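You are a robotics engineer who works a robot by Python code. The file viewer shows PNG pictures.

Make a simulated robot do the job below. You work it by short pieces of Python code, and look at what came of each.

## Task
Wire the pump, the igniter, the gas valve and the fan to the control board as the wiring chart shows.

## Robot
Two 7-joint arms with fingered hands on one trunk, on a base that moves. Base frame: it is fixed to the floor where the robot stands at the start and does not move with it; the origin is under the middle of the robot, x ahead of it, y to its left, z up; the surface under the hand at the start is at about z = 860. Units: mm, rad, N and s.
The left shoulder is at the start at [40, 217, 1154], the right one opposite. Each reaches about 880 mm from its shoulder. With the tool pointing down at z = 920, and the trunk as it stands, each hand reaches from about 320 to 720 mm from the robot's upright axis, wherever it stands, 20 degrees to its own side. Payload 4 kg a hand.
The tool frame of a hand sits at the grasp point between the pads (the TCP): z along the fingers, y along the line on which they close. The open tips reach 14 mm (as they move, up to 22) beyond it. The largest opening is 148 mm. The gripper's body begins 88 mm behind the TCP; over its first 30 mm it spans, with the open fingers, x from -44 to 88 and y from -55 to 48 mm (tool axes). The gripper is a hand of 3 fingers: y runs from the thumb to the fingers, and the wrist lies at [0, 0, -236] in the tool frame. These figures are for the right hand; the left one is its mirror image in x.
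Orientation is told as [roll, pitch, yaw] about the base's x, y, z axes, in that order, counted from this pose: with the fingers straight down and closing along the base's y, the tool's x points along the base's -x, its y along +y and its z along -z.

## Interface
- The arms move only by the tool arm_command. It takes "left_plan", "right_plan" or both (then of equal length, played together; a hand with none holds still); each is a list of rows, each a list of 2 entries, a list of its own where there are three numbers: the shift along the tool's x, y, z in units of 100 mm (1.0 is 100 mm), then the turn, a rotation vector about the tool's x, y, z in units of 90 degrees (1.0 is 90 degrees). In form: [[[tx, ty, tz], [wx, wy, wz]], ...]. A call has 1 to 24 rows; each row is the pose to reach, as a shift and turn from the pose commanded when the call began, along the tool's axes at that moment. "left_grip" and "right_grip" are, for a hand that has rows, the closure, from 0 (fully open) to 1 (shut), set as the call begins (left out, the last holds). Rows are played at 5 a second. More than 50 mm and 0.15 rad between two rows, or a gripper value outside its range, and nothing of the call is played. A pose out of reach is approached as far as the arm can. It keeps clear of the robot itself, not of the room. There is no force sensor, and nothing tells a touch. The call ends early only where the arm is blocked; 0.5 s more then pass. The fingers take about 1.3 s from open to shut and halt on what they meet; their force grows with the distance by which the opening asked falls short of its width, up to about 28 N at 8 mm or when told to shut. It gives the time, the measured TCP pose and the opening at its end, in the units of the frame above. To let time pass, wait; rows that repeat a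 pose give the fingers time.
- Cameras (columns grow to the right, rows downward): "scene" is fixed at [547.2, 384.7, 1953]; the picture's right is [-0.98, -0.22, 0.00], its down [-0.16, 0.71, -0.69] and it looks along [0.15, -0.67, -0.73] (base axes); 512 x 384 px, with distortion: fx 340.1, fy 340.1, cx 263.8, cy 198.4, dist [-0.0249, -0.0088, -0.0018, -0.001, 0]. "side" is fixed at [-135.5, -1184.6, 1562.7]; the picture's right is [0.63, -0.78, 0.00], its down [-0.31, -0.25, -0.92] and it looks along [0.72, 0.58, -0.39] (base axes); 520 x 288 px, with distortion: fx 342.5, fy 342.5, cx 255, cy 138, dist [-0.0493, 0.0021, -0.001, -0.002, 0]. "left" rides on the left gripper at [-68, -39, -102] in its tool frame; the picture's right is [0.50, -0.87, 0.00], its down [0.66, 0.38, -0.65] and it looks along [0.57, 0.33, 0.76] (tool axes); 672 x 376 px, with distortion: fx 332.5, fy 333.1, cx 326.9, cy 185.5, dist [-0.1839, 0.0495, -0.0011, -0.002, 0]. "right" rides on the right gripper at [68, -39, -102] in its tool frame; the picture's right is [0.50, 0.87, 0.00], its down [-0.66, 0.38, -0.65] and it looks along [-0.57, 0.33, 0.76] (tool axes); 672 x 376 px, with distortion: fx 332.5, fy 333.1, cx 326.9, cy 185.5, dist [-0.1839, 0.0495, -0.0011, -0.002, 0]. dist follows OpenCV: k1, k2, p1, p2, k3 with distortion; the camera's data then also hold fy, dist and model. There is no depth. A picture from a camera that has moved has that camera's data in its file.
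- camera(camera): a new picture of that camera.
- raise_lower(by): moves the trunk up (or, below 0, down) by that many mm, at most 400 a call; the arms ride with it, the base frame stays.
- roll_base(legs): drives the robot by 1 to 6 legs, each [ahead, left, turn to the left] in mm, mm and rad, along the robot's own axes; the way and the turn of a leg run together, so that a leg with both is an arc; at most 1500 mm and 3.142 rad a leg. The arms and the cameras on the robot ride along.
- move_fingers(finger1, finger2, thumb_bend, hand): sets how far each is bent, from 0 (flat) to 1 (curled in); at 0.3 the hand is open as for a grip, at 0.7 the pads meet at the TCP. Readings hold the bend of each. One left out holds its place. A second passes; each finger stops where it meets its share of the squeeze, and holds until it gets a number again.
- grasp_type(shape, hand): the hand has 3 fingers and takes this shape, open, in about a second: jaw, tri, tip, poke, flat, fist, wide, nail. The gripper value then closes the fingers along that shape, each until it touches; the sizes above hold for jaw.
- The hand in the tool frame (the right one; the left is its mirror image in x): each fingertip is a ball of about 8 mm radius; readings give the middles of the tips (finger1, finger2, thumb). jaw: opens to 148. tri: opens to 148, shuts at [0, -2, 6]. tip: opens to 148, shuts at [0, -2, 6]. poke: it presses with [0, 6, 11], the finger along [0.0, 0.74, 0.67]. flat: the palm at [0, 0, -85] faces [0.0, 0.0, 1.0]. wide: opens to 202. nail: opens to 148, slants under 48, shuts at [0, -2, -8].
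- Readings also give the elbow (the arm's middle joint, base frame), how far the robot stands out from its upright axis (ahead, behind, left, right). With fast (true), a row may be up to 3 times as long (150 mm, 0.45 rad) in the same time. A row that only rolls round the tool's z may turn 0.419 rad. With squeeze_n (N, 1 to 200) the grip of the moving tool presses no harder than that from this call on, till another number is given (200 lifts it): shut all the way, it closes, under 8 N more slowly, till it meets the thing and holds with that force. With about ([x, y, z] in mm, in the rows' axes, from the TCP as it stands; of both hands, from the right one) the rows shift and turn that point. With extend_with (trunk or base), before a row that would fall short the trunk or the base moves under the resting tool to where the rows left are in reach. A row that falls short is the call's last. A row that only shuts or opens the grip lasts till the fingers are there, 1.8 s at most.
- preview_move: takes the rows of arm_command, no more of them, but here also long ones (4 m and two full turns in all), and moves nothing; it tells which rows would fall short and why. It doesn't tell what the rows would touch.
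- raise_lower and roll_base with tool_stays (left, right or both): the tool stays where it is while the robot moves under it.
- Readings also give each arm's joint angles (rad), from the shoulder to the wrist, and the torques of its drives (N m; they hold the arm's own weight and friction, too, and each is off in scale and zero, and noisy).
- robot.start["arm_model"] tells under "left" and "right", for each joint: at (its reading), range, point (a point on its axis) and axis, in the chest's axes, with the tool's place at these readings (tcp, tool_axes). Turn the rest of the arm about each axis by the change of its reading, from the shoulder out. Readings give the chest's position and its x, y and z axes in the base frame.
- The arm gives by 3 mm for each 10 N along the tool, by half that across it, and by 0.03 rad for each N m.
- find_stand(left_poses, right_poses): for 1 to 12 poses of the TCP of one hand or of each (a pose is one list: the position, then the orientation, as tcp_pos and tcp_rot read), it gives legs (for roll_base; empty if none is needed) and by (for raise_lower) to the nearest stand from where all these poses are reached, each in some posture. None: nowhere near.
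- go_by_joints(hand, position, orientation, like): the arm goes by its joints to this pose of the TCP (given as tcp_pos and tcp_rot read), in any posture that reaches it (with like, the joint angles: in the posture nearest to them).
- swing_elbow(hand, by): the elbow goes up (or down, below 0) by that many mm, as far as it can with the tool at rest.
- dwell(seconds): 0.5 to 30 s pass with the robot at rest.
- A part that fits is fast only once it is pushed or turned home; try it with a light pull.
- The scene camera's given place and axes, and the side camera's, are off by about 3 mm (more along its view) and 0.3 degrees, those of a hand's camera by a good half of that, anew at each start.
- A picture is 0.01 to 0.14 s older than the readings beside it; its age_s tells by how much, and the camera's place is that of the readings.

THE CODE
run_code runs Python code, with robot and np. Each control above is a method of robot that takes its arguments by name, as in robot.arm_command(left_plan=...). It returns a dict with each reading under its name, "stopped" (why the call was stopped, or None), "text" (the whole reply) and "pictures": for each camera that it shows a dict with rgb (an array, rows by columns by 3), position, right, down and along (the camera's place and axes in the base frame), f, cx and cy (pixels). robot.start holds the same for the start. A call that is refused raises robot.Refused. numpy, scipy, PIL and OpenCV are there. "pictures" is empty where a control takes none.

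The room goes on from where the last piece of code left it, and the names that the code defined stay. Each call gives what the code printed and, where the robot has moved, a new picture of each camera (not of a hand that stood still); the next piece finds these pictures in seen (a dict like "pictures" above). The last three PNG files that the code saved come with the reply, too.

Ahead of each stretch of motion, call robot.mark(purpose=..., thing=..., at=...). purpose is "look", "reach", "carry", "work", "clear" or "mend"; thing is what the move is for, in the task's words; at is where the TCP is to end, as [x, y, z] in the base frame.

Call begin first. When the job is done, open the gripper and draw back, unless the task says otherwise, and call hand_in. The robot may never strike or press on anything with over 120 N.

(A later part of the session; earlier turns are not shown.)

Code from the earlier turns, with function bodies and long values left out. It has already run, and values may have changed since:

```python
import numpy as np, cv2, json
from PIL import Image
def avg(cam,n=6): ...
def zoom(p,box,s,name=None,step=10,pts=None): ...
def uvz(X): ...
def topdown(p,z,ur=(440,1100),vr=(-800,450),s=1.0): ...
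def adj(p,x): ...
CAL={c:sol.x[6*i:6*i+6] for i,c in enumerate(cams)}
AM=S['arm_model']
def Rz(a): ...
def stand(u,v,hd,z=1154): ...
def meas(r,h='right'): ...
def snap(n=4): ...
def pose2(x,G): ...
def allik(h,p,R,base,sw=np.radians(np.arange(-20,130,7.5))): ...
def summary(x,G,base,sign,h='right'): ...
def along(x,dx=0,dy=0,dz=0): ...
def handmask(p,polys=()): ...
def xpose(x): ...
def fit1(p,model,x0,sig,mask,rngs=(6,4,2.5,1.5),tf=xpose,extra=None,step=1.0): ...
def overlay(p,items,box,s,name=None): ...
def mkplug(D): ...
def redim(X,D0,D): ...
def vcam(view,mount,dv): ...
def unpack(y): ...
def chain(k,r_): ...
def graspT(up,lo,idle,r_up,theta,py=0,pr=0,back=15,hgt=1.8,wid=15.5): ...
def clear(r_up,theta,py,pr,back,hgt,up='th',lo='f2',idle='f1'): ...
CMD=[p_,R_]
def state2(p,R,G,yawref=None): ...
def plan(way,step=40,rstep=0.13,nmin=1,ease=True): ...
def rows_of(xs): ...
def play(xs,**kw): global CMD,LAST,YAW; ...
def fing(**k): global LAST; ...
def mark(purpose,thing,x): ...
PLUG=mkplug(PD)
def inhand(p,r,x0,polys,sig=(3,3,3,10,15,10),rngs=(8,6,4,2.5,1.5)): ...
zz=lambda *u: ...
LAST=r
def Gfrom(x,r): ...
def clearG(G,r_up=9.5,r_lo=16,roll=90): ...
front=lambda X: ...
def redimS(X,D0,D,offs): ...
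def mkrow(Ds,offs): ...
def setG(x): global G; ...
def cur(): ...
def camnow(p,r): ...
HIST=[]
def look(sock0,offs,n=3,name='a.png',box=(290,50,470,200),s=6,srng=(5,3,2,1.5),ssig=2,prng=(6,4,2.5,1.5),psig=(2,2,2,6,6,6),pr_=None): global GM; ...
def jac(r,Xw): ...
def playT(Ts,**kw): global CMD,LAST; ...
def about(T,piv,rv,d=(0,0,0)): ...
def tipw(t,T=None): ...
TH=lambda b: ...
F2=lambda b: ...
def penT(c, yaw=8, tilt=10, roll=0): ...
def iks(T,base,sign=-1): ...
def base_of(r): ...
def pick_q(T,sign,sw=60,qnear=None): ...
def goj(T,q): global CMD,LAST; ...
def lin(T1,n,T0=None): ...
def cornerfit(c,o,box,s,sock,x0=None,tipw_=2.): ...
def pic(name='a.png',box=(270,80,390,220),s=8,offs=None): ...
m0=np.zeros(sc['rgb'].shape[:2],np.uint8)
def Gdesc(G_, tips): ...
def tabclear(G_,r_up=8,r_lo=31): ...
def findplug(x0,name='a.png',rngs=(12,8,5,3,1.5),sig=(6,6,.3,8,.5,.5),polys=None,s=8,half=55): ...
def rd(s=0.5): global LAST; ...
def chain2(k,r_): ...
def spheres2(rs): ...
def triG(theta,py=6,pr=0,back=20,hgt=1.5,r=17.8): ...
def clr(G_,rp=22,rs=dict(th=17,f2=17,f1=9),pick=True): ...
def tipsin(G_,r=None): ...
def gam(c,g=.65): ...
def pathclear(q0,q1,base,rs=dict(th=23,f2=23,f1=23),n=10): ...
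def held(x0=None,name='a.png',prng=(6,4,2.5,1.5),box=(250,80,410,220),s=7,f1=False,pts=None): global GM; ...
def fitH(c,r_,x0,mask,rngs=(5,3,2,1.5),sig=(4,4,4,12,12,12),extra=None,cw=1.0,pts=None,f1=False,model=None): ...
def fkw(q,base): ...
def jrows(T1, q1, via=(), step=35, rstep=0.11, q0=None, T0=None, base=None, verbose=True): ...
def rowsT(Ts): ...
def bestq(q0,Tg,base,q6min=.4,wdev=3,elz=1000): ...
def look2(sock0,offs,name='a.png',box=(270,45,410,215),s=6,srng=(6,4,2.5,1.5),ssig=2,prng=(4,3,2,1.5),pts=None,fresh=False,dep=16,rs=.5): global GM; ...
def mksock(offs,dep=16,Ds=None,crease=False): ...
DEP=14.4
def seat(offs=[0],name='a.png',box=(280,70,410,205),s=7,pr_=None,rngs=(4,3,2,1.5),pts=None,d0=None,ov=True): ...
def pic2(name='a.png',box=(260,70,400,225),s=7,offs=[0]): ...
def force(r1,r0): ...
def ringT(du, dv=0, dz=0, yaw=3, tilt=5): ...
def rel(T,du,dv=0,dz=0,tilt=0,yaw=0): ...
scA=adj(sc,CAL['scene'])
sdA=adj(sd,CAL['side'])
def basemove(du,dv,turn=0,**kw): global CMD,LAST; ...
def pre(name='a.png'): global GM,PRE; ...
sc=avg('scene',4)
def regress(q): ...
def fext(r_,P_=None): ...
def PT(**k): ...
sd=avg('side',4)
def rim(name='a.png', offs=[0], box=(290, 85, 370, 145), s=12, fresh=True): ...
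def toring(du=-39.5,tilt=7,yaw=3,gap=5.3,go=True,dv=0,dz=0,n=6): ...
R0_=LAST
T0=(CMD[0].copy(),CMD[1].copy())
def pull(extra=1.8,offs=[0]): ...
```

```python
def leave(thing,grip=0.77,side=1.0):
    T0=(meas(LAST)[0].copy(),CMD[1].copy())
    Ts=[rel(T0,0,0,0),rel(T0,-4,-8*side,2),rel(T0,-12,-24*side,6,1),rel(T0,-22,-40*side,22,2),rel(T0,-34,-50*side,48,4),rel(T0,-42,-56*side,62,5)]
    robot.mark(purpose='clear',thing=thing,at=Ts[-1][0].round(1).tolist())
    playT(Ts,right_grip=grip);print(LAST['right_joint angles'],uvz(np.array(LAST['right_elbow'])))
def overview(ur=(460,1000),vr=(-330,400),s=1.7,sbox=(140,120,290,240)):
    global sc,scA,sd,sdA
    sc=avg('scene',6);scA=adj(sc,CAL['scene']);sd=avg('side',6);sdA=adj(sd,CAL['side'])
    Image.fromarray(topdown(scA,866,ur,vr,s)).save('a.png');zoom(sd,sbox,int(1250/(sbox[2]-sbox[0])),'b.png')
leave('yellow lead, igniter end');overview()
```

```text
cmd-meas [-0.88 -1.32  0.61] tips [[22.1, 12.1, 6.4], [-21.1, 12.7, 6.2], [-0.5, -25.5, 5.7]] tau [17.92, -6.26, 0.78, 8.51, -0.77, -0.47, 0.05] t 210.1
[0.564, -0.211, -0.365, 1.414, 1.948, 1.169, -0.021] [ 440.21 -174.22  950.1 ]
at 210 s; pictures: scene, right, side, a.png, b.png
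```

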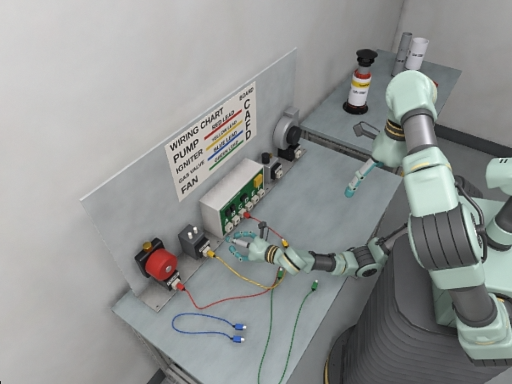

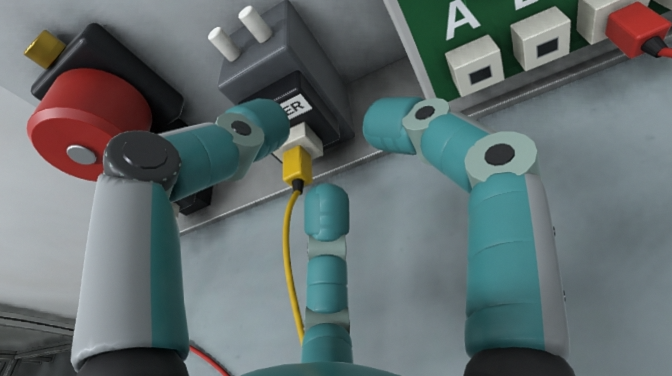

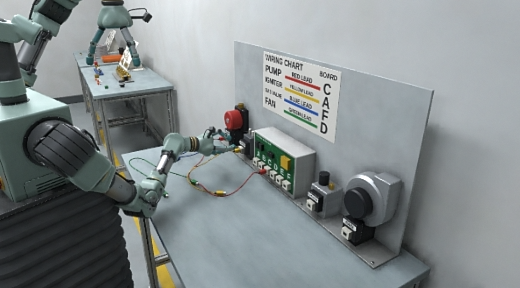

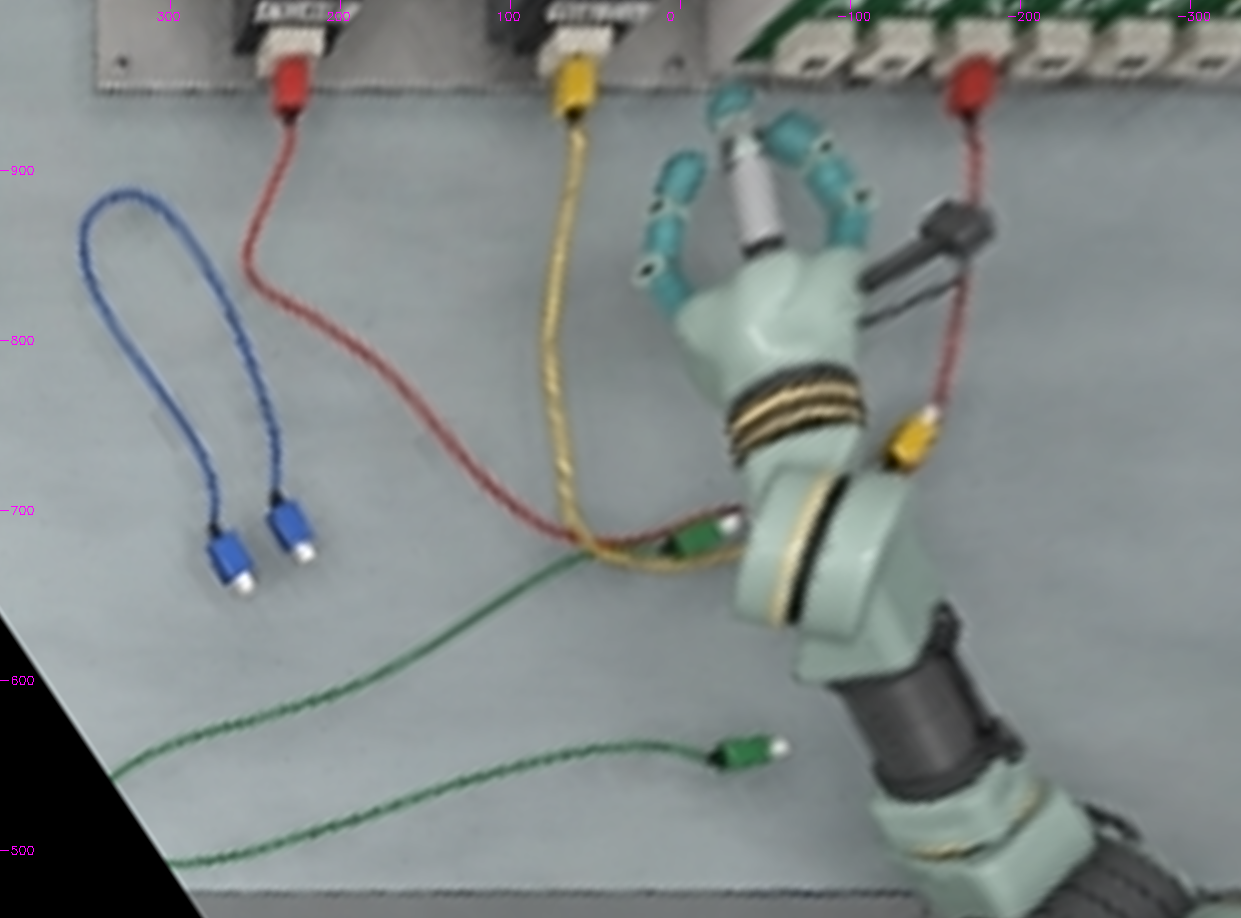

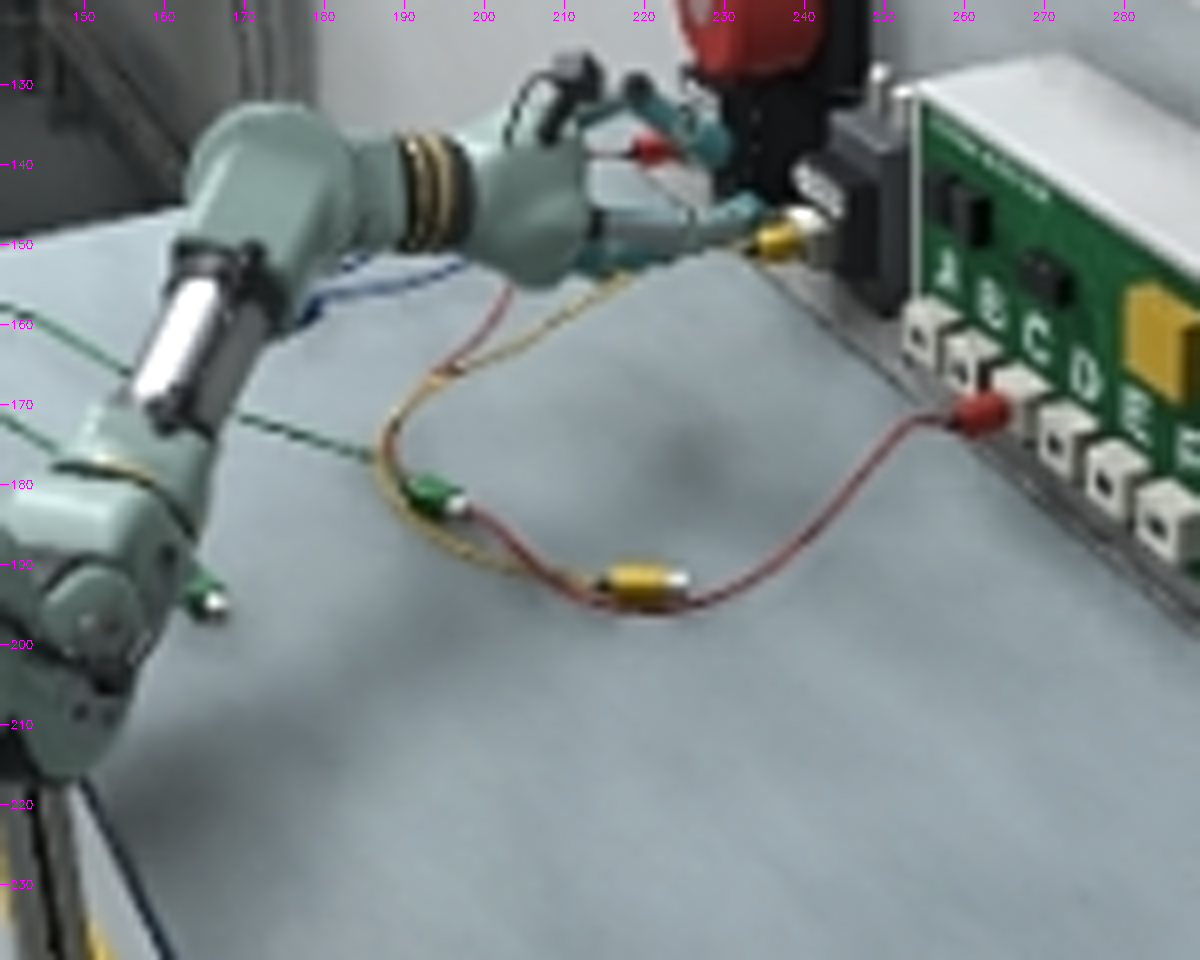

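```python
x,i=fit1(scA,PLUG,[750,-140,867.9,-33,0,0],[4,4,.1,8,.1,.1],m0,(3,2,1.5,1),step=1.5);print(x,i['n'],i['rms']);XP=x.copy()
p,_=snap(3);c=camnow(p,LAST);xs,j=fit1(c,mksock([0,-44],DEP),[938.5,-50.4,914.8,0,0,0],[1,3,.7,.2,.2,.2],handmask(p,[]),(8,5,3,1.5));print('A',xs,j['n'],j['rms'])
overlay(c,[(mksock([0,-44],DEP),xpose(xs),(255,0,255))],(430,0,600,120),6,'a.png');SA=xs[:3].copy()
b0=base_of(LAST);G3=triG(55,py=8,pr=1,back=18.5,hgt=1.2);clr(G3,rs=dict(th=11,f2=17,f1=11))
for bv,zz_ in((-142,1234),(-142,1300),(-190,1300)):
    st_=stand(159,bv,21.3,zz_);print(bv,zz_)
    print(' pick',summary(XP,G3,st_,1));print(' ins ',summary(np.r_[SA,0,90,0],G3,st_,1));SKC=SA;print(' ring',iks(ringT(-39.5,tilt=9),st_,1))
```

```text
[ 746.87 -138.37  867.9   -31.55   -0.      0.  ] 62 0.33
A [939.01 -49.79 915.59   0.05  -0.19   0.46] 263 0.33
{'tab': '-1.4 th1', 'twL': '-7.8 th1', 'twR': '-0.4 f21', 'own': '3.0 f22', 'TAB': '10.4 f20', 'WR': 26, 'OWNH': '-0.4 f12', 'HOUS': '-3.3 f11', 'BRD': '14.7 f11', 'P88': '-1.4 f10'}
-142 1234
 pick 15:1.3,2.5,-1.8 z926 | 90:2.5,2.8,-1.0 z1100 q4=1.57
 ins  15:-2.5,0.4,-1.1 z930 | 30:-2.8,0.3,-0.5 z943 | 60:2.4,0.3,1.0 z994 | 75:2.2,0.5,1.3 z1027 | 90:2.1,0.6,1.5 z1063 | 105:2.1,0.8,1.7 z1099 | 120:2.1,0.9,1.9 z1132 q4=1.27
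 ring 15:2.0,0.9,0.4 z928 | 30:2.0,1.1,0.5 z942 | 45:2.1,1.3,0.6 z965 | 60:2.1,1.4,0.7 z995 | 75:2.2,1.5,0.8 z1030 | 90:2.4,1.6,0.9 z1067 | 105:2.5,1.7,1.1 z1105
-142 1300
 pick 15:1.6,2.3,-1.5 z983 | 30:1.6,2.5,-1.5 z998 | 45:1.7,2.7,-1.4 z1022 | 60:2.0,2.7,-1.3 z1053 | 75:2.3,2.7,-1.0 z1090 | 90:2.7,2.5,-0.7 z1129 q4=1.40
 ins  15:-1.6,0.2,-1.9 z997 | 30:-1.1,0.1,-2.1 z1007 | 45:1.4,0.1,1.9 z1023 | 60:1.6,0.3,1.8 z1044 | 75:1.7,0.4,1.8 z1068 | 90:1.8,0.6,1.9 z1094 | 105:1.9,0.8,2.0 z1120 | 120:2.0,0.9,2.0 z1145 q4=1.01
 ring 15:1.8,0.8,0.7 z993 | 30:1.9,1.0,0.8 z1004 | 45:2.0,1.1,0.8 z1021 | 60:2.1,1.3,0.9 z1044 | 75:2.2,1.4,1.0 z1070 | 90:2.3,1.5,1.1 z1098 | 105:2.5,1.5,1.2 z1126
-190 1300
 pick 15:1.6,2.3,-1.4 z1003 | 30:1.7,2.4,-1.4 z1016 | 45:1.8,2.6,-1.3 z1037 | 60:2.1,2.6,-1.2 z1065 | 75:2.4,2.6,-0.9 z1098 | 90:2.8,2.4,-0.7 z1132 q4=1.22
 ins  15:-1.4,0.1,-2.1 z1009 | 30:0.8,0.1,2.3 z1018 | 45:1.5,0.2,1.8 z1032 | 60:1.6,0.3,1.8 z1050 | 75:1.7,0.5,1.8 z1072 | 90:1.8,0.6,1.9 z1095 | 105:1.9,0.8,1.9 z1119 | 120:2.1,0.9,2.0 z1140 q4=0.91
 ring 15:1.7,0.9,0.8 z1015 | 30:1.8,1.0,0.9 z1024 | 45:1.9,1.1,0.9 z1038 | 60:2.1,1.3,1.0 z1056 | 75:2.2,1.3,1.1 z1078 | 90:2.4,1.4,1.1 z1100 | 105:2.5,1.5,1.3 z1123
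at 210 s; pictures: a.png
```

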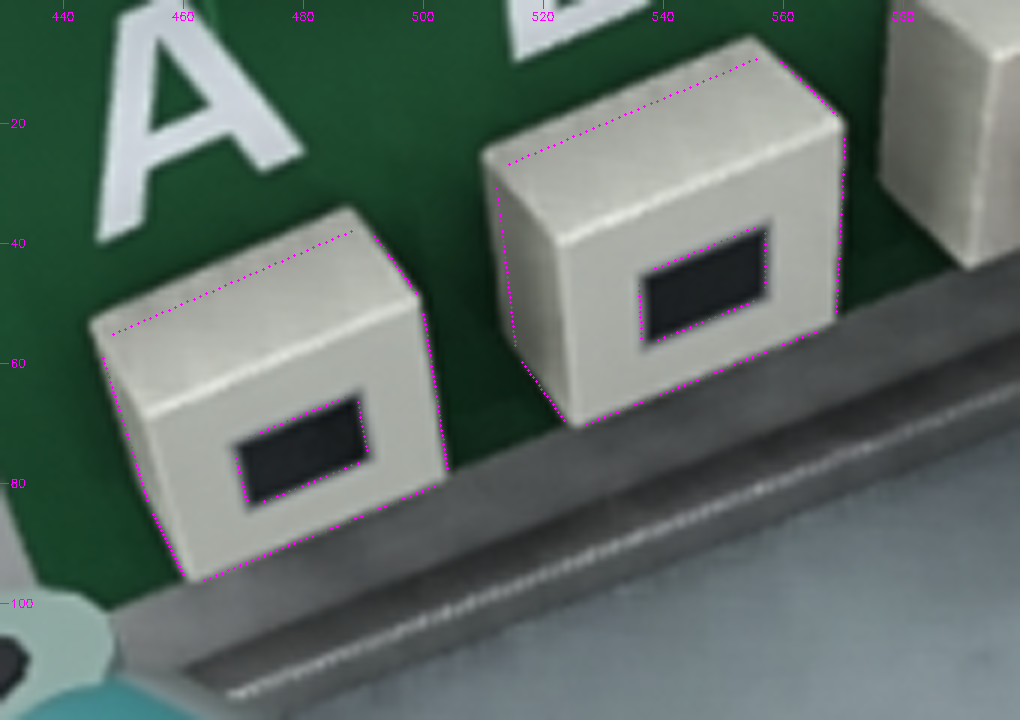

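```python
G46=triG(47,py=9,pr=0,back=16.5,hgt=1.2);G62=triG(62,py=6,pr=0,back=16,hgt=3)
def brief(T,st_,sign=1,sws=(15,35,60)):
    sol=[s for s in allik('right',T[0],T[1],st_,np.radians(sws)) if abs(s[1][2])<2.2 and np.sign(s[1][5])==sign]
    return ' | '.join('%d:%.1f,%.1f,%.1f z%d'%(a+.1,q[4],q[5],q[6],el[2]) for a,q,mg,el in sol)+(' q4=%.1f'%sol[0][1][3] if sol else '')
for bu,bv,zz_ in((159,-142,1234),(110,-142,1234),(80,-142,1234),(110,-80,1234),(110,-142,1280),(159,-20,1234),(159,100,1234)):
    st_=stand(bu,bv,21.3,zz_);print(bu,bv,zz_)
    print('  pick55',brief(pose2(XP,G3),st_),'  pick47',brief(pose2(XP,G46),st_));print('  ins55 ',brief(pose2(np.r_[SA,0,90,0],G3),st_),'  ins62',brief(pose2(np.r_[SA,0,90,0],G62),st_),'  ring',brief(ringT(-39.5,tilt=9),st_,1,(35,)))
```

```text
159 -142 1234
  pick55 15:1.3,2.5,-1.8 z926 q4=1.6   pick47 15:1.4,2.7,-1.9 z933 q4=1.6
  ins55  15:-2.5,0.4,-1.1 z930 | 60:2.4,0.3,1.0 z994 q4=1.3   ins62 35:2.6,0.3,0.4 z945 | 60:2.2,0.5,1.0 z989 q4=1.3   ring 35:2.0,1.2,0.5 z949 q4=1.3
110 -142 1234
  pick55 15:1.5,2.3,-1.7 z944 | 35:1.6,2.6,-1.6 z968 | 60:1.9,2.8,-1.5 z1021 q4=1.4   pick47 15:1.6,2.4,-1.7 z952 | 35:1.8,2.6,-1.7 z977 | 60:2.2,2.7,-1.4 z1032 q4=1.4
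  ins55  15:-2.1,0.3,-1.5 z964 | 35:-2.2,0.1,-1.0 z979 | 60:2.0,0.2,1.5 z1013 q4=1.0   ins62 15:-2.6,0.2,-0.8 z957 | 35:2.4,0.2,0.7 z973 | 60:2.1,0.4,1.3 z1008 q4=1.0   ring 35:2.1,1.0,0.6 z973 q4=1.1
80 -142 1234
  pick55 15:1.6,2.2,-1.6 z958 | 35:1.8,2.4,-1.5 z981 | 60:2.1,2.5,-1.3 z1029 q4=1.3   pick47 15:1.7,2.3,-1.6 z967 | 35:1.9,2.5,-1.5 z990 | 60:2.3,2.5,-1.2 z1041 q4=1.3
  ins55  15:-1.6,0.3,-2.0 z995 | 35:-1.0,0.2,-2.1 z1007 | 60:0.9,0.1,2.6 z1031 q4=0.7   ins62 15:-1.6,0.1,-1.8 z986 | 35:1.5,0.1,1.7 z998 | 60:1.7,0.3,1.7 z1024 q4=0.8   ring 35:2.0,0.9,0.7 z993 q4=0.9
110 -80 1234
  pick55 15:1.6,2.3,-1.7 z924 | 35:1.6,2.6,-1.7 z950 | 60:1.8,2.8,-1.6 z1008 q4=1.6   pick47 15:1.6,2.4,-1.8 z932 | 35:1.7,2.7,-1.8 z960 | 60:2.1,2.7,-1.5 z1020 q4=1.6
  ins55  15:-2.0,0.4,-1.6 z953 | 35:-1.8,0.2,-1.4 z970 | 60:1.8,0.1,1.7 z1008 q4=1.1   ins62 15:-2.3,0.3,-1.3 z945 | 60:2.1,0.3,1.3 z1001 q4=1.1   ring 35:2.1,1.0,0.5 z955 q4=1.3
110 -142 1280
  pick55 15:1.6,2.2,-1.4 z984 | 35:1.8,2.4,-1.4 z1005 | 60:2.1,2.5,-1.2 z1051 q4=1.3   pick47 15:1.8,2.2,-1.5 z990 | 35:1.9,2.4,-1.4 z1012 | 60:2.3,2.4,-1.1 z1061 q4=1.3
  ins55  15:-1.3,0.3,-2.2 z1016 | 35:-0.5,0.2,-2.7 z1027 | 60:1.0,0.2,2.5 z1051 q4=0.8   ins62 15:-0.6,0.1,-2.8 z1009 | 35:1.0,0.2,2.1 z1020 | 60:1.5,0.4,1.8 z1045 q4=0.8   ring 35:1.9,0.9,0.8 z1017 q4=0.9
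159 -20 1234
  pick55 15:1.5,2.4,-1.9 z896 | 35:1.4,2.8,-2.0 z926 q4=1.9   pick47 15:1.5,2.5,-2.0 z903 q4=1.9
  ins55  15:-2.2,0.6,-1.5 z919 | 35:-2.1,0.3,-1.2 z941 q4=1.4   ins62 15:-2.4,0.4,-1.2 z912 | 35:-2.8,0.2,-0.4 z934 | 60:2.3,0.3,1.0 z982 q4=1.4   ring 35:2.2,1.0,0.4 z926 q4=1.6
159 100 1234
  pick55 15:1.8,2.1,-1.9 z884 | 35:1.8,2.4,-1.8 z914 | 60:1.9,2.6,-1.6 z980 q4=2.1   pick47 15:1.8,2.3,-2.0 z891 | 35:1.9,2.5,-1.9 z923 | 60:2.1,2.6,-1.6 z992 q4=2.1
  ins55  15:-2.0,0.9,-1.8 z926 | 35:-1.6,0.6,-1.7 z947 | 60:-0.9,0.3,-2.0 z992 q4=1.3   ins62 15:-2.0,0.7,-1.7 z915 | 35:-1.8,0.4,-1.5 z937 | 60:-0.7,0.0,-2.2 z984 q4=1.4   ring 35:2.5,0.7,0.2 z918 q4=1.7
at 210 s; pictures: none, as the robot has not moved
```

```python
import inspect
overview()
```

```text
at 210 s; pictures: a.png, b.png
```

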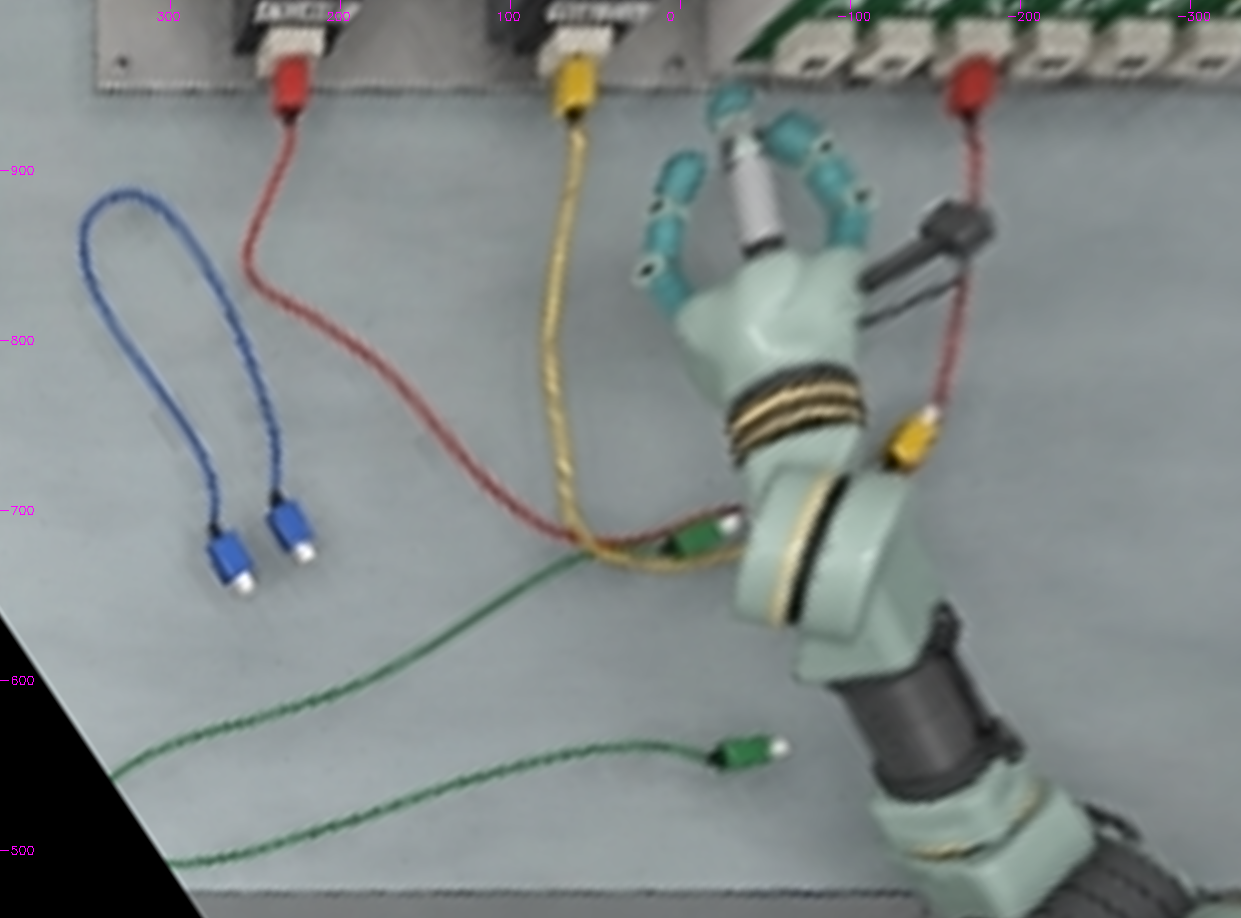

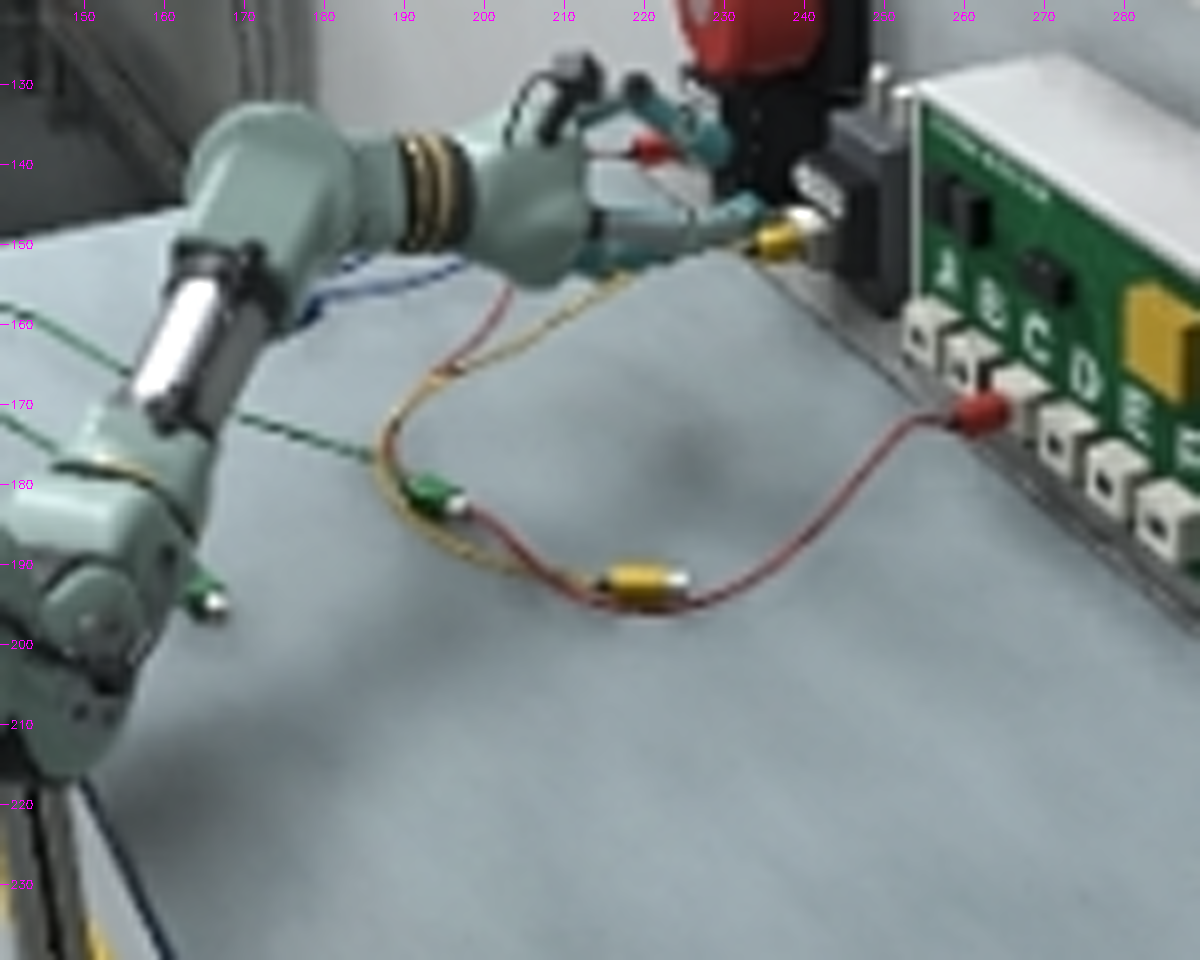

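```python
print(XP,SA,base_of(LAST))
G62=triG(60,8,1,18,2.0)
for u_,v_,z_ in [(159,-142,1234),(120,-142,1234),(159,-80,1234),(120,-80,1234),(159,-20,1234),(130,-20,1234),(159,40,1234)]:
    st_=stand(u_,v_,21.3,z_);print(u_,v_,z_,'pick',brief(pose2(XP,G3),st_,1))
for u_,v_,z_ in [(159,-142,1234),(159,-180,1234),(159,-220,1234),(159,-260,1234)]:
    st_=stand(u_,v_,21.3,z_);print(u_,v_,z_,'ins',brief(pose2(np.r_[SA+[-5,0,0],0,90,0],G62),st_,1),'\n     ring',brief(ringT(-39.5,tilt=9),st_,1))
clr(G3);clr(G62)
print([ (i,h[2].round(1)) for i,h in enumerate(HIST) if h[2] is not None][-12:])
```

```text
[ 746.87 -138.37  867.9   -31.55   -0.      0.  ] [939.01 -49.79 915.59] (np.float64(96.70180053967586), np.float64(-189.19820054032385), np.float64(-0.0005999999280000155), np.float64(1233.9))
159 -142 1234 pick 15:1.3,2.5,-1.8 z926 q4=1.6
120 -142 1234 pick 15:1.5,2.4,-1.7 z940 | 35:1.6,2.7,-1.7 z965 q4=1.4
159 -80 1234 pick 15:1.4,2.5,-1.9 z908 q4=1.8
120 -80 1234 pick 15:1.5,2.3,-1.8 z920 | 35:1.6,2.7,-1.8 z947 q4=1.6
159 -20 1234 pick 15:1.5,2.4,-1.9 z896 | 35:1.4,2.8,-2.0 z926 q4=1.9
130 -20 1234 pick 15:1.6,2.3,-1.8 z904 | 35:1.6,2.6,-1.8 z933 q4=1.8
159 40 1234 pick 15:1.6,2.2,-1.9 z888 | 35:1.6,2.6,-1.9 z918 q4=2.0
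159 -142 1234 ins 35:2.8,0.4,0.2 z945 | 60:2.4,0.5,0.9 z991 q4=1.3 
     ring 15:2.0,0.9,0.4 z928 | 35:2.0,1.2,0.5 z949 | 60:2.1,1.4,0.7 z995 q4=1.3
159 -180 1234 ins 35:2.6,0.4,0.4 z952 | 60:2.3,0.6,0.9 z995 q4=1.3 
     ring 15:1.9,1.0,0.4 z942 | 35:2.0,1.2,0.5 z961 | 60:2.2,1.4,0.7 z1003 q4=1.2
159 -220 1234 ins 15:2.9,0.3,-0.1 z942 | 35:2.5,0.4,0.5 z961 | 60:2.3,0.6,1.0 z1002 q4=1.2 
     ring 15:1.8,1.0,0.5 z961 | 35:2.0,1.2,0.6 z978 | 60:2.2,1.4,0.8 z1014 q4=1.0
159 -260 1234 ins 15:2.6,0.3,0.2 z957 | 35:2.3,0.4,0.7 z974 | 60:2.3,0.6,1.0 z1010 q4=1.0 
     ring 15:1.7,1.0,0.7 z989 | 35:1.9,1.2,0.7 z1001 | 60:2.2,1.3,0.8 z1029 q4=0.8
{'tab': '-1.4 th1', 'twL': '-7.8 th1', 'twR': '-0.4 f21', 'own': '3.0 f22', 'TAB': '10.4 f20', 'WR': 26, 'OWNH': '0.3 f12', 'HOUS': '-2.6 f11', 'BRD': '15.4 f11', 'P88': '-0.3 f10'}
{'tab': '-2.0 th1', 'twL': '-8.3 th1', 'twR': '-0.9 f21', 'own': '3.0 f22', 'TAB': '10.5 f20', 'WR': 27, 'OWNH': '1.4 f12', 'HOUS': '0.0 f11', 'BRD': '18.0 f11', 'P88': '3.5 f10'}
[(30, array([928.4, 245. , 915.6,   1.9,  89.4,  -2.2])), (32, array([939. , 295.3, 868.4,  44.1,  -3.9,  -0.4])), (33, array([940.6, 294.2, 869.3,  48.4,  -0.5,   0.2])), (34, array([891.3, 249. , 941.2,  25.3,  58.8,  -1.2])), (35, array([902.9, 245.7, 918.4,   1. ,  91.5,  -0.4])), (36, array([924.3, 245.2, 914.9,  -0.1,  89. ,   0.5])), (37, array([928.7, 245.2, 913.7,   0.1,  89.1,   0.1])), (51, array([735.3, -82.7, 870.9,  13. ,   1. ,  -6. ])), (52, array([898. ,  85.8, 923.7,   0.4,  86.4,  -0.5])), (53, array([922.7,  84.6, 914.5,  -0.9,  88.8,  -2.6])), (54, array([929.1,  86.2, 914.7,  -0.1,  89.3,  -1.6])), (55, array([934.1,  83.7, 915.2,  -0. ,  89.3,  -1.6]))]
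at 210 s; pictures: none, as the robot has not moved
```

```python
print(np.round(AM['right']['range'],2))
for z_ in (1234,1290):
  for u_,v_ in [(80,-180),(80,-142),(40,-142),(80,-80),(40,-80),(40,-20),(0,-20)]:
    st_=stand(u_,v_,21.3,z_);print(u_,v_,z_,'pick',brief(pose2(XP,G3),st_,1))
for u_,v_,z_ in [(159,-142,1290),(159,-200,1290),(159,-240,1260)]:
    st_=stand(u_,v_,21.3,z_);print(u_,v_,z_,'ins',brief(pose2(np.r_[SA+[-5,0,0],0,90,0],G62),st_,1),'\n     ring',brief(ringT(-39.5,tilt=9),st_,1))
```

```text
[[-1.15  2.97]
 [-0.4   2.57]
 [-2.57  2.57]
 [ 0.03  2.51]
 [-2.86  2.86]
 [-2.86  2.86]
 [-3.    3.  ]]
80 -180 1234 pick 15:1.7,2.2,-1.5 z977 | 35:1.8,2.4,-1.4 z997 | 60:2.2,2.5,-1.2 z1039 q4=1.1
80 -142 1234 pick 15:1.6,2.2,-1.6 z958 | 35:1.8,2.4,-1.5 z981 | 60:2.1,2.5,-1.3 z1029 q4=1.3
40 -142 1234 pick 15:1.8,2.0,-1.4 z982 | 35:2.0,2.2,-1.4 z1001 | 60:2.3,2.3,-1.2 z1042 q4=1.1
80 -80 1234 pick 15:1.7,2.2,-1.7 z936 | 35:1.8,2.4,-1.6 z961 | 60:2.1,2.6,-1.4 z1016 q4=1.5
40 -80 1234 pick 15:1.8,2.0,-1.6 z956 | 35:1.9,2.2,-1.5 z978 | 60:2.3,2.3,-1.2 z1027 q4=1.3
40 -20 1234 pick 15:1.8,2.0,-1.6 z938 | 35:2.0,2.2,-1.5 z963 | 60:2.2,2.3,-1.3 z1017 q4=1.5
0 -20 1234 pick 15:1.9,1.8,-1.5 z961 | 35:2.1,2.0,-1.4 z983 | 60:2.4,2.1,-1.2 z1030 q4=1.3
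80 -180 1290 pick 15:1.8,2.0,-1.2 z1030 | 35:2.0,2.1,-1.2 z1045 | 60:2.4,2.2,-1.0 z1079 q4=1.0
80 -142 1290 pick 15:1.7,2.0,-1.3 z1008 | 35:1.9,2.2,-1.2 z1027 | 60:2.3,2.3,-1.0 z1067 q4=1.1
40 -142 1290 pick 15:1.8,1.8,-1.2 z1036 | 35:2.1,2.0,-1.1 z1050 | 60:2.4,2.0,-0.9 z1082 q4=0.9
80 -80 1290 pick 15:1.8,2.0,-1.4 z984 | 35:1.9,2.2,-1.3 z1006 | 60:2.2,2.3,-1.1 z1053 q4=1.3
40 -80 1290 pick 15:1.8,1.8,-1.3 z1005 | 35:2.0,2.0,-1.2 z1024 | 60:2.4,2.1,-1.0 z1065 q4=1.2
40 -20 1290 pick 15:1.9,1.8,-1.4 z987 | 35:2.0,2.0,-1.3 z1008 | 60:2.3,2.1,-1.1 z1054 q4=1.3
0 -20 1290 pick 15:1.9,1.7,-1.3 z1011 | 35:2.1,1.8,-1.2 z1029 | 60:2.4,1.9,-1.0 z1068 q4=1.1
159 -142 1290 ins 15:-2.6,0.1,-0.9 z979 | 35:2.3,0.2,0.8 z996 | 60:2.0,0.4,1.3 z1032 q4=1.1 
     ring 15:1.8,0.8,0.6 z983 | 35:1.9,1.1,0.7 z999 | 60:2.1,1.3,0.9 z1036 q4=1.1
159 -200 1290 ins 15:2.6,0.1,0.2 z994 | 35:2.0,0.3,1.1 z1008 | 60:2.0,0.5,1.4 z1041 q4=1.0 
     ring 15:1.7,0.9,0.8 z1010 | 35:1.9,1.1,0.8 z1023 | 60:2.1,1.3,0.9 z1051 q4=0.9
159 -240 1260 ins 15:2.5,0.2,0.3 z976 | 35:2.2,0.4,0.8 z991 | 60:2.1,0.6,1.2 z1025 q4=1.0 
     ring 15:1.7,1.0,0.7 z1002 | 35:1.9,1.1,0.8 z1015 | 60:2.1,1.3,0.9 z1042 q4=0.8
at 210 s; pictures: none, as the robot has not moved
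```

```python
DEP=18;SKC=SA.copy();offs=[0,-44]
G=G3;GM=None;YAW=XP[3]
hov=along(XP,-28,0,33)
mark('reach','free plug of the yellow lead',hov)
basemove(-125,-8)
Th=pose2(hov,G);s_=pick_q(Th,1,sw=25);print(s_)
Ts=jrows(Th,s_[1],via=[(700,-50,985)])
pathclear(np.array(LAST['right_joint angles']),s_[1],base_of(LAST))
```

```text
base None [  33.9  -150.48    0.  ] 21.40198606603531 cmd-meas [-2.17 -1.06  1.71] t 212.9
(np.float64(25.0), array([ 0.79, -0.03, -0.63,  1.18,  1.73,  2.31, -1.56]), np.float64(0.37008283650101076), array([ 294.24, -341.6 ,  996.75]))
  plug [754.  23. 979. -32.  83.  -4.] q [ 0.58 -0.17 -0.42  1.4   1.96  1.22  0.01] elbow z 952 low 82 f20 umax 750
  plug [741.  -0. 980. -33.  76.  -1.] q [ 0.55 -0.14 -0.45  1.5   1.93  1.35 -0.18] elbow z 945 low 83 f20 umax 737
  plug [730. -22. 981. -34.  68.   2.] q [ 0.54 -0.11 -0.48  1.57  1.9   1.49 -0.38] elbow z 940 low 83 f20 umax 726
  plug [723. -41. 980. -33.  60.   4.] q [ 0.54 -0.08 -0.5   1.62  1.87  1.63 -0.58] elbow z 940 low 84 f20 umax 719
  plug [721. -59. 979. -33.  51.   6.] q [ 0.57 -0.05 -0.53  1.64  1.84  1.76 -0.77] elbow z 944 low 85 f20 umax 718
  plug [721. -75. 969. -32.  41.   7.] q [ 0.6  -0.03 -0.55  1.61  1.81  1.9  -0.97] elbow z 950 low 80 f21 umax 719
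  plug [721. -92. 951. -30.  29.   6.] q [ 0.64 -0.01 -0.58  1.56  1.79  2.03 -1.17] elbow z 958 low 67 f21 umax 720
  plug [ 722. -108.  928.  -30.   16.    4.] q [ 0.69 -0.   -0.6   1.44  1.76  2.17 -1.36] elbow z 971 low 51 f21 umax 722
  plug [ 723. -124.  901.  -32.    0.    0.] q [ 0.79 -0.03 -0.63  1.19  1.73  2.31 -1.56] elbow z 996 low 33 th1 umax 727
16 rows
  tcp [733.  22. 987.] low 83 f20 umax 751 th2 elbow [ 330. -189.  953.]
  tcp [735.   9. 976.] low 70 f20 umax 754 th2 elbow [ 338. -191.  957.]
  tcp [736.  -5. 966.] low 61 f20 umax 756 th2 elbow [ 345. -193.  960.]
  tcp [736. -19. 957.] low 53 f20 umax 757 th2 elbow [ 352. -195.  964.]
  tcp [734. -33. 948.] low 46 f21 umax 756 th2 elbow [ 359. -197.  969.]
  tcp [732. -48. 941.] low 41 f21 umax 754 th2 elbow [ 366. -199.  973.]
  tcp [728. -62. 934.] low 37 f21 umax 751 th2 elbow [ 372. -202.  977.]
  tcp [724. -76. 928.] low 34 f21 umax 746 th2 elbow [ 379. -204.  982.]
  tcp [719. -90. 922.] low 33 f21 umax 741 th2 elbow [ 386. -206.  987.]
  tcp [ 714. -102.  917.] low 32 f21 umax 734 f12 elbow [ 392. -209.  992.]
  tcp [ 708. -114.  913.] low 31 th1 umax 730 f11 elbow [ 398. -211.  997.]
at 213 s; pictures: scene, right, left, side
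```

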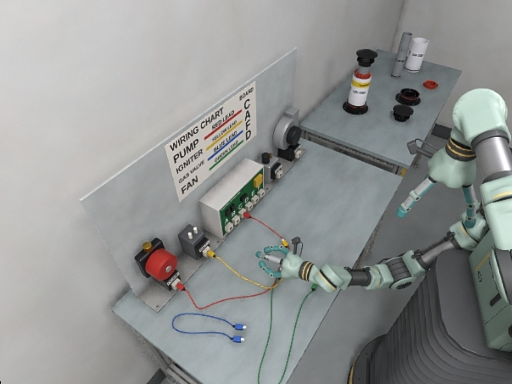

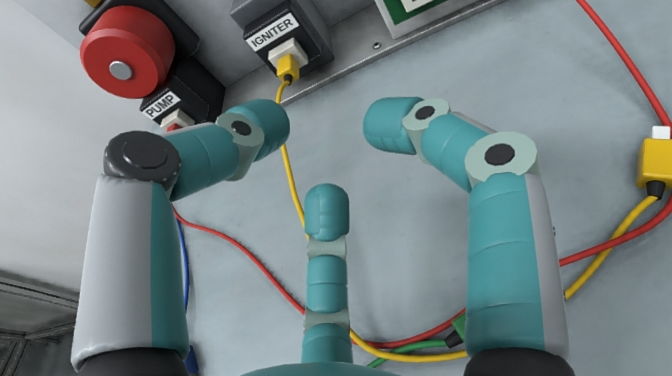

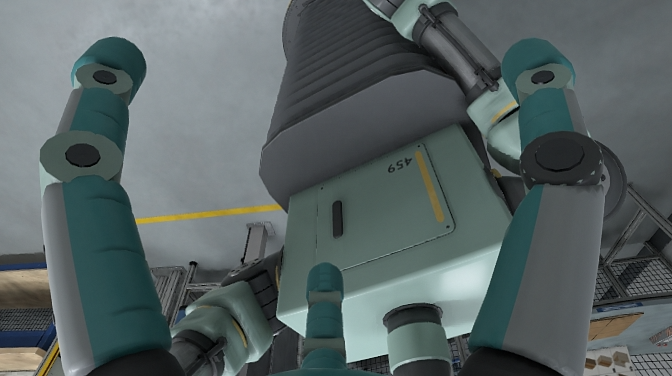

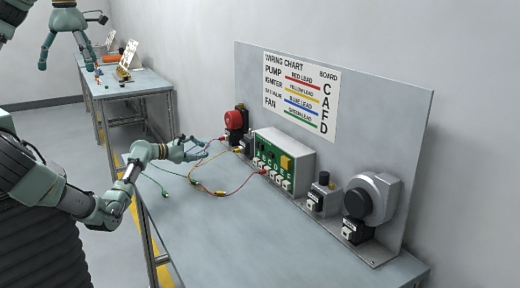

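```python
mark('reach','free plug of the yellow lead',hov)
playT(Ts,right_grip=0.80);print(LAST['right_joint angles'],uvz(np.array(LAST['right_elbow'])))
x,c=findplug(XP,polys=[],half=80,s=6)
Image.fromarray(topdown(c,863,(660,800),(-200,-70),8)).save('b.png')
```

```text
cmd-meas [-0.86 -0.34  0.43] tips [[19.9, 11.8, 4.9], [-19.1, 10.7, 6.4], [-0.1, -23.5, 5.3]] tau [19.82, -4.63, 0.23, 7.52, -0.77, -0.52, 0.11] t 216.6
[0.693, -0.239, -0.222, 1.203, 1.508, 1.988, -1.59] [ 349.03 -162.62  984.1 ]
plug [ 752.04 -137.61  867.99  -32.59   -0.01    0.07] 132 0.22
at 217 s; pictures: scene, right, side, a.png, b.png
```

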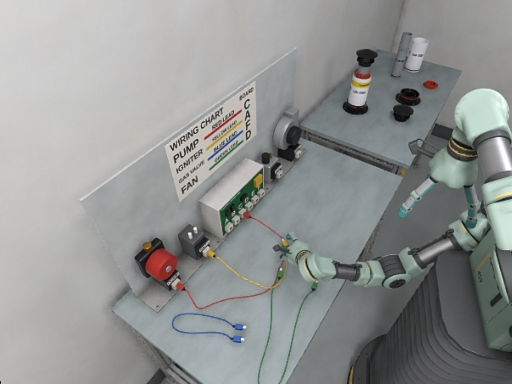

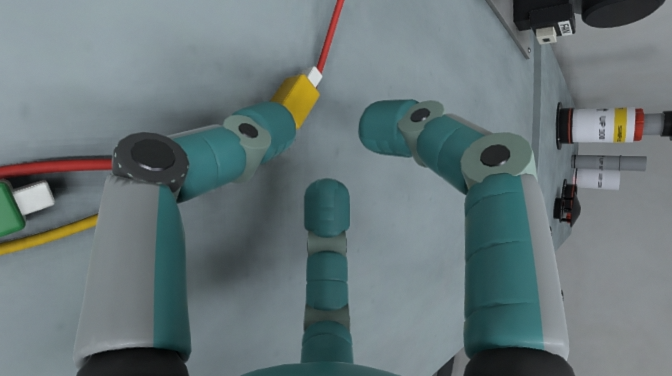

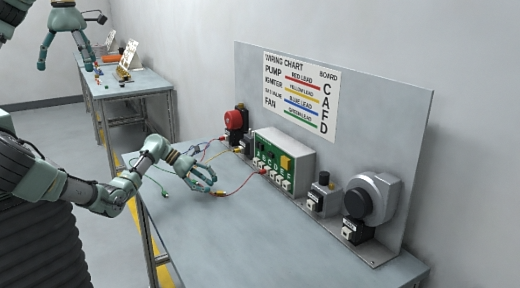

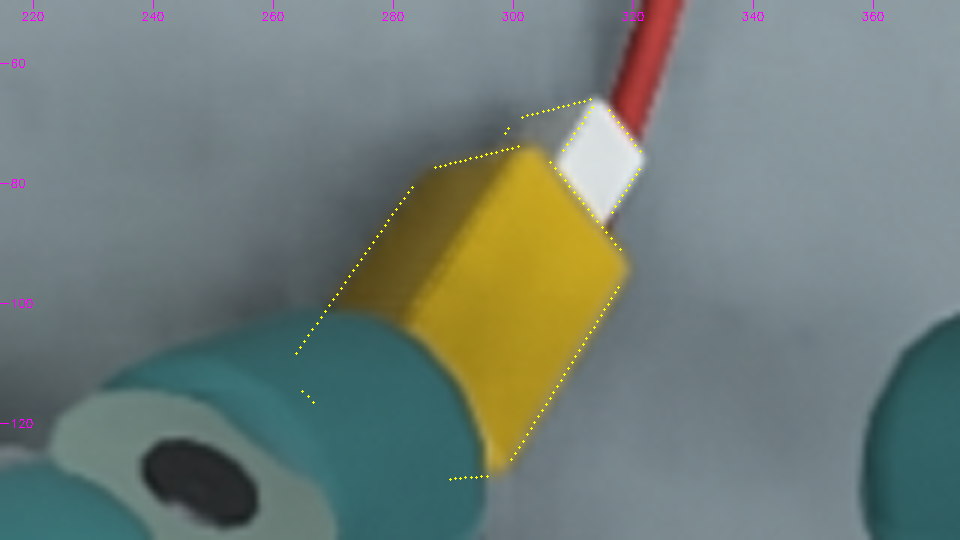

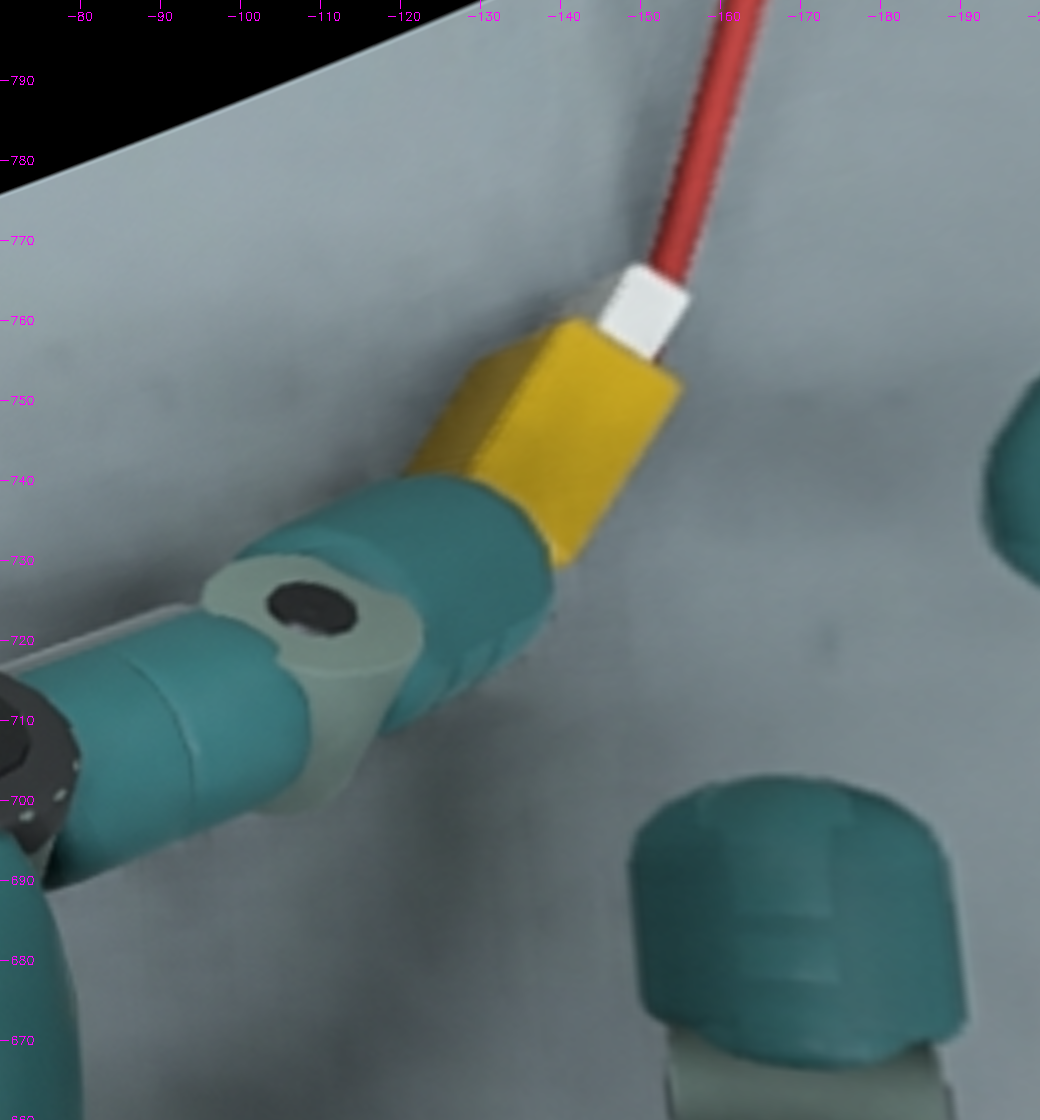

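```python
XP=x.copy();XP[2]=867.9;XP[4:]=0
def foot(cams,G_,XP_,ur,vr,s,name='a.png',rs=22,lim=7):
    T=pose2(XP_,G_);nm,X,ra=spheres2(dict(th=rs,f2=rs,f1=rs));Y=np.array([uvz(y) for y in T[0]+X@T[1].T]);ims=[]
    for c_ in cams:
        im=topdown(c_,862.5,ur,vr,s)
        for y,r_,n_ in zip(Y,ra,nm):
            h=y[2]-r_-860
            if h<lim:
                rr=np.sqrt(max(r_**2-(y[2]-864.6)**2,1))
                cv2.circle(im,(int((vr[1]-y[1])*s),int((ur[1]-y[0])*s)),int(rr*s),(255,255,255) if h>3 else (255,0,255),1)
        t,R=xpose(XP_);P_=[uvz(t+R@np.array(a)) for a in [(0,7.7,0),(0,-7.7,0),(-25.2,-7.7,0),(-25.2,7.7,0)]]
        cv2.polylines(im,[np.array([[(vr[1]-p[1])*s,(ur[1]-p[0])*s] for p in P_],np.int32)],True,(0,255,255),1)
        ims.append(im)
    Image.fromarray(np.hstack(ims)).save(name)
    for y,r_,n_ in zip(Y,ra,nm):
        if y[2]-r_-860<lim: print(n_,y.round(1),round(y[2]-r_-860,1),end=' | ')
Gt=triG(55,8,1,18.5,2.5)
foot([c,sdA,scA],Gt,XP,(650,790),(-170,-40),4)
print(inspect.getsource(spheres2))
```

```text
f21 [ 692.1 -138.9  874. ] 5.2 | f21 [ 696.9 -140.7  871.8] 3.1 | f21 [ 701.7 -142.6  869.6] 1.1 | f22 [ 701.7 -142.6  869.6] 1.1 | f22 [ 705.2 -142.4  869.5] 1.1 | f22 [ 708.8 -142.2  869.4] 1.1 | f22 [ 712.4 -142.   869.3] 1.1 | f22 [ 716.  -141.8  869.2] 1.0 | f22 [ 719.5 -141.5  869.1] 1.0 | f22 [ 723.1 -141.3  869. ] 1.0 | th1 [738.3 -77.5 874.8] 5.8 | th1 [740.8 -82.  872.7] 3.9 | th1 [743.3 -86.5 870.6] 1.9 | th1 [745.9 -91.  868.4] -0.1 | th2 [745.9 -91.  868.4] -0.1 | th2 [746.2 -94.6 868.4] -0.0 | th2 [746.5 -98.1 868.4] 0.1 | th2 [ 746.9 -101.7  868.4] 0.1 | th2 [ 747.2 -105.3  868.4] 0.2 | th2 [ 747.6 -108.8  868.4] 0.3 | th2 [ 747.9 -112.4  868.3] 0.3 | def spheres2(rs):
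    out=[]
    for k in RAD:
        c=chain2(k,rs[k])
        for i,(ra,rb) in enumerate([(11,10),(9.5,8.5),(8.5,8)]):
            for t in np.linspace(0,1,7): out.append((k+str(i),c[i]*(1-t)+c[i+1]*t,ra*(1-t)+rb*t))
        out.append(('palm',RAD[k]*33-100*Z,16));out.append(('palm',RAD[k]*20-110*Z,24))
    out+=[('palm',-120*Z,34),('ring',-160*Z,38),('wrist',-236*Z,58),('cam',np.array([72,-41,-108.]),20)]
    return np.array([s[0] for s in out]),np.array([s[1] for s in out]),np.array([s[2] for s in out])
at 217 s; pictures: a.png
```

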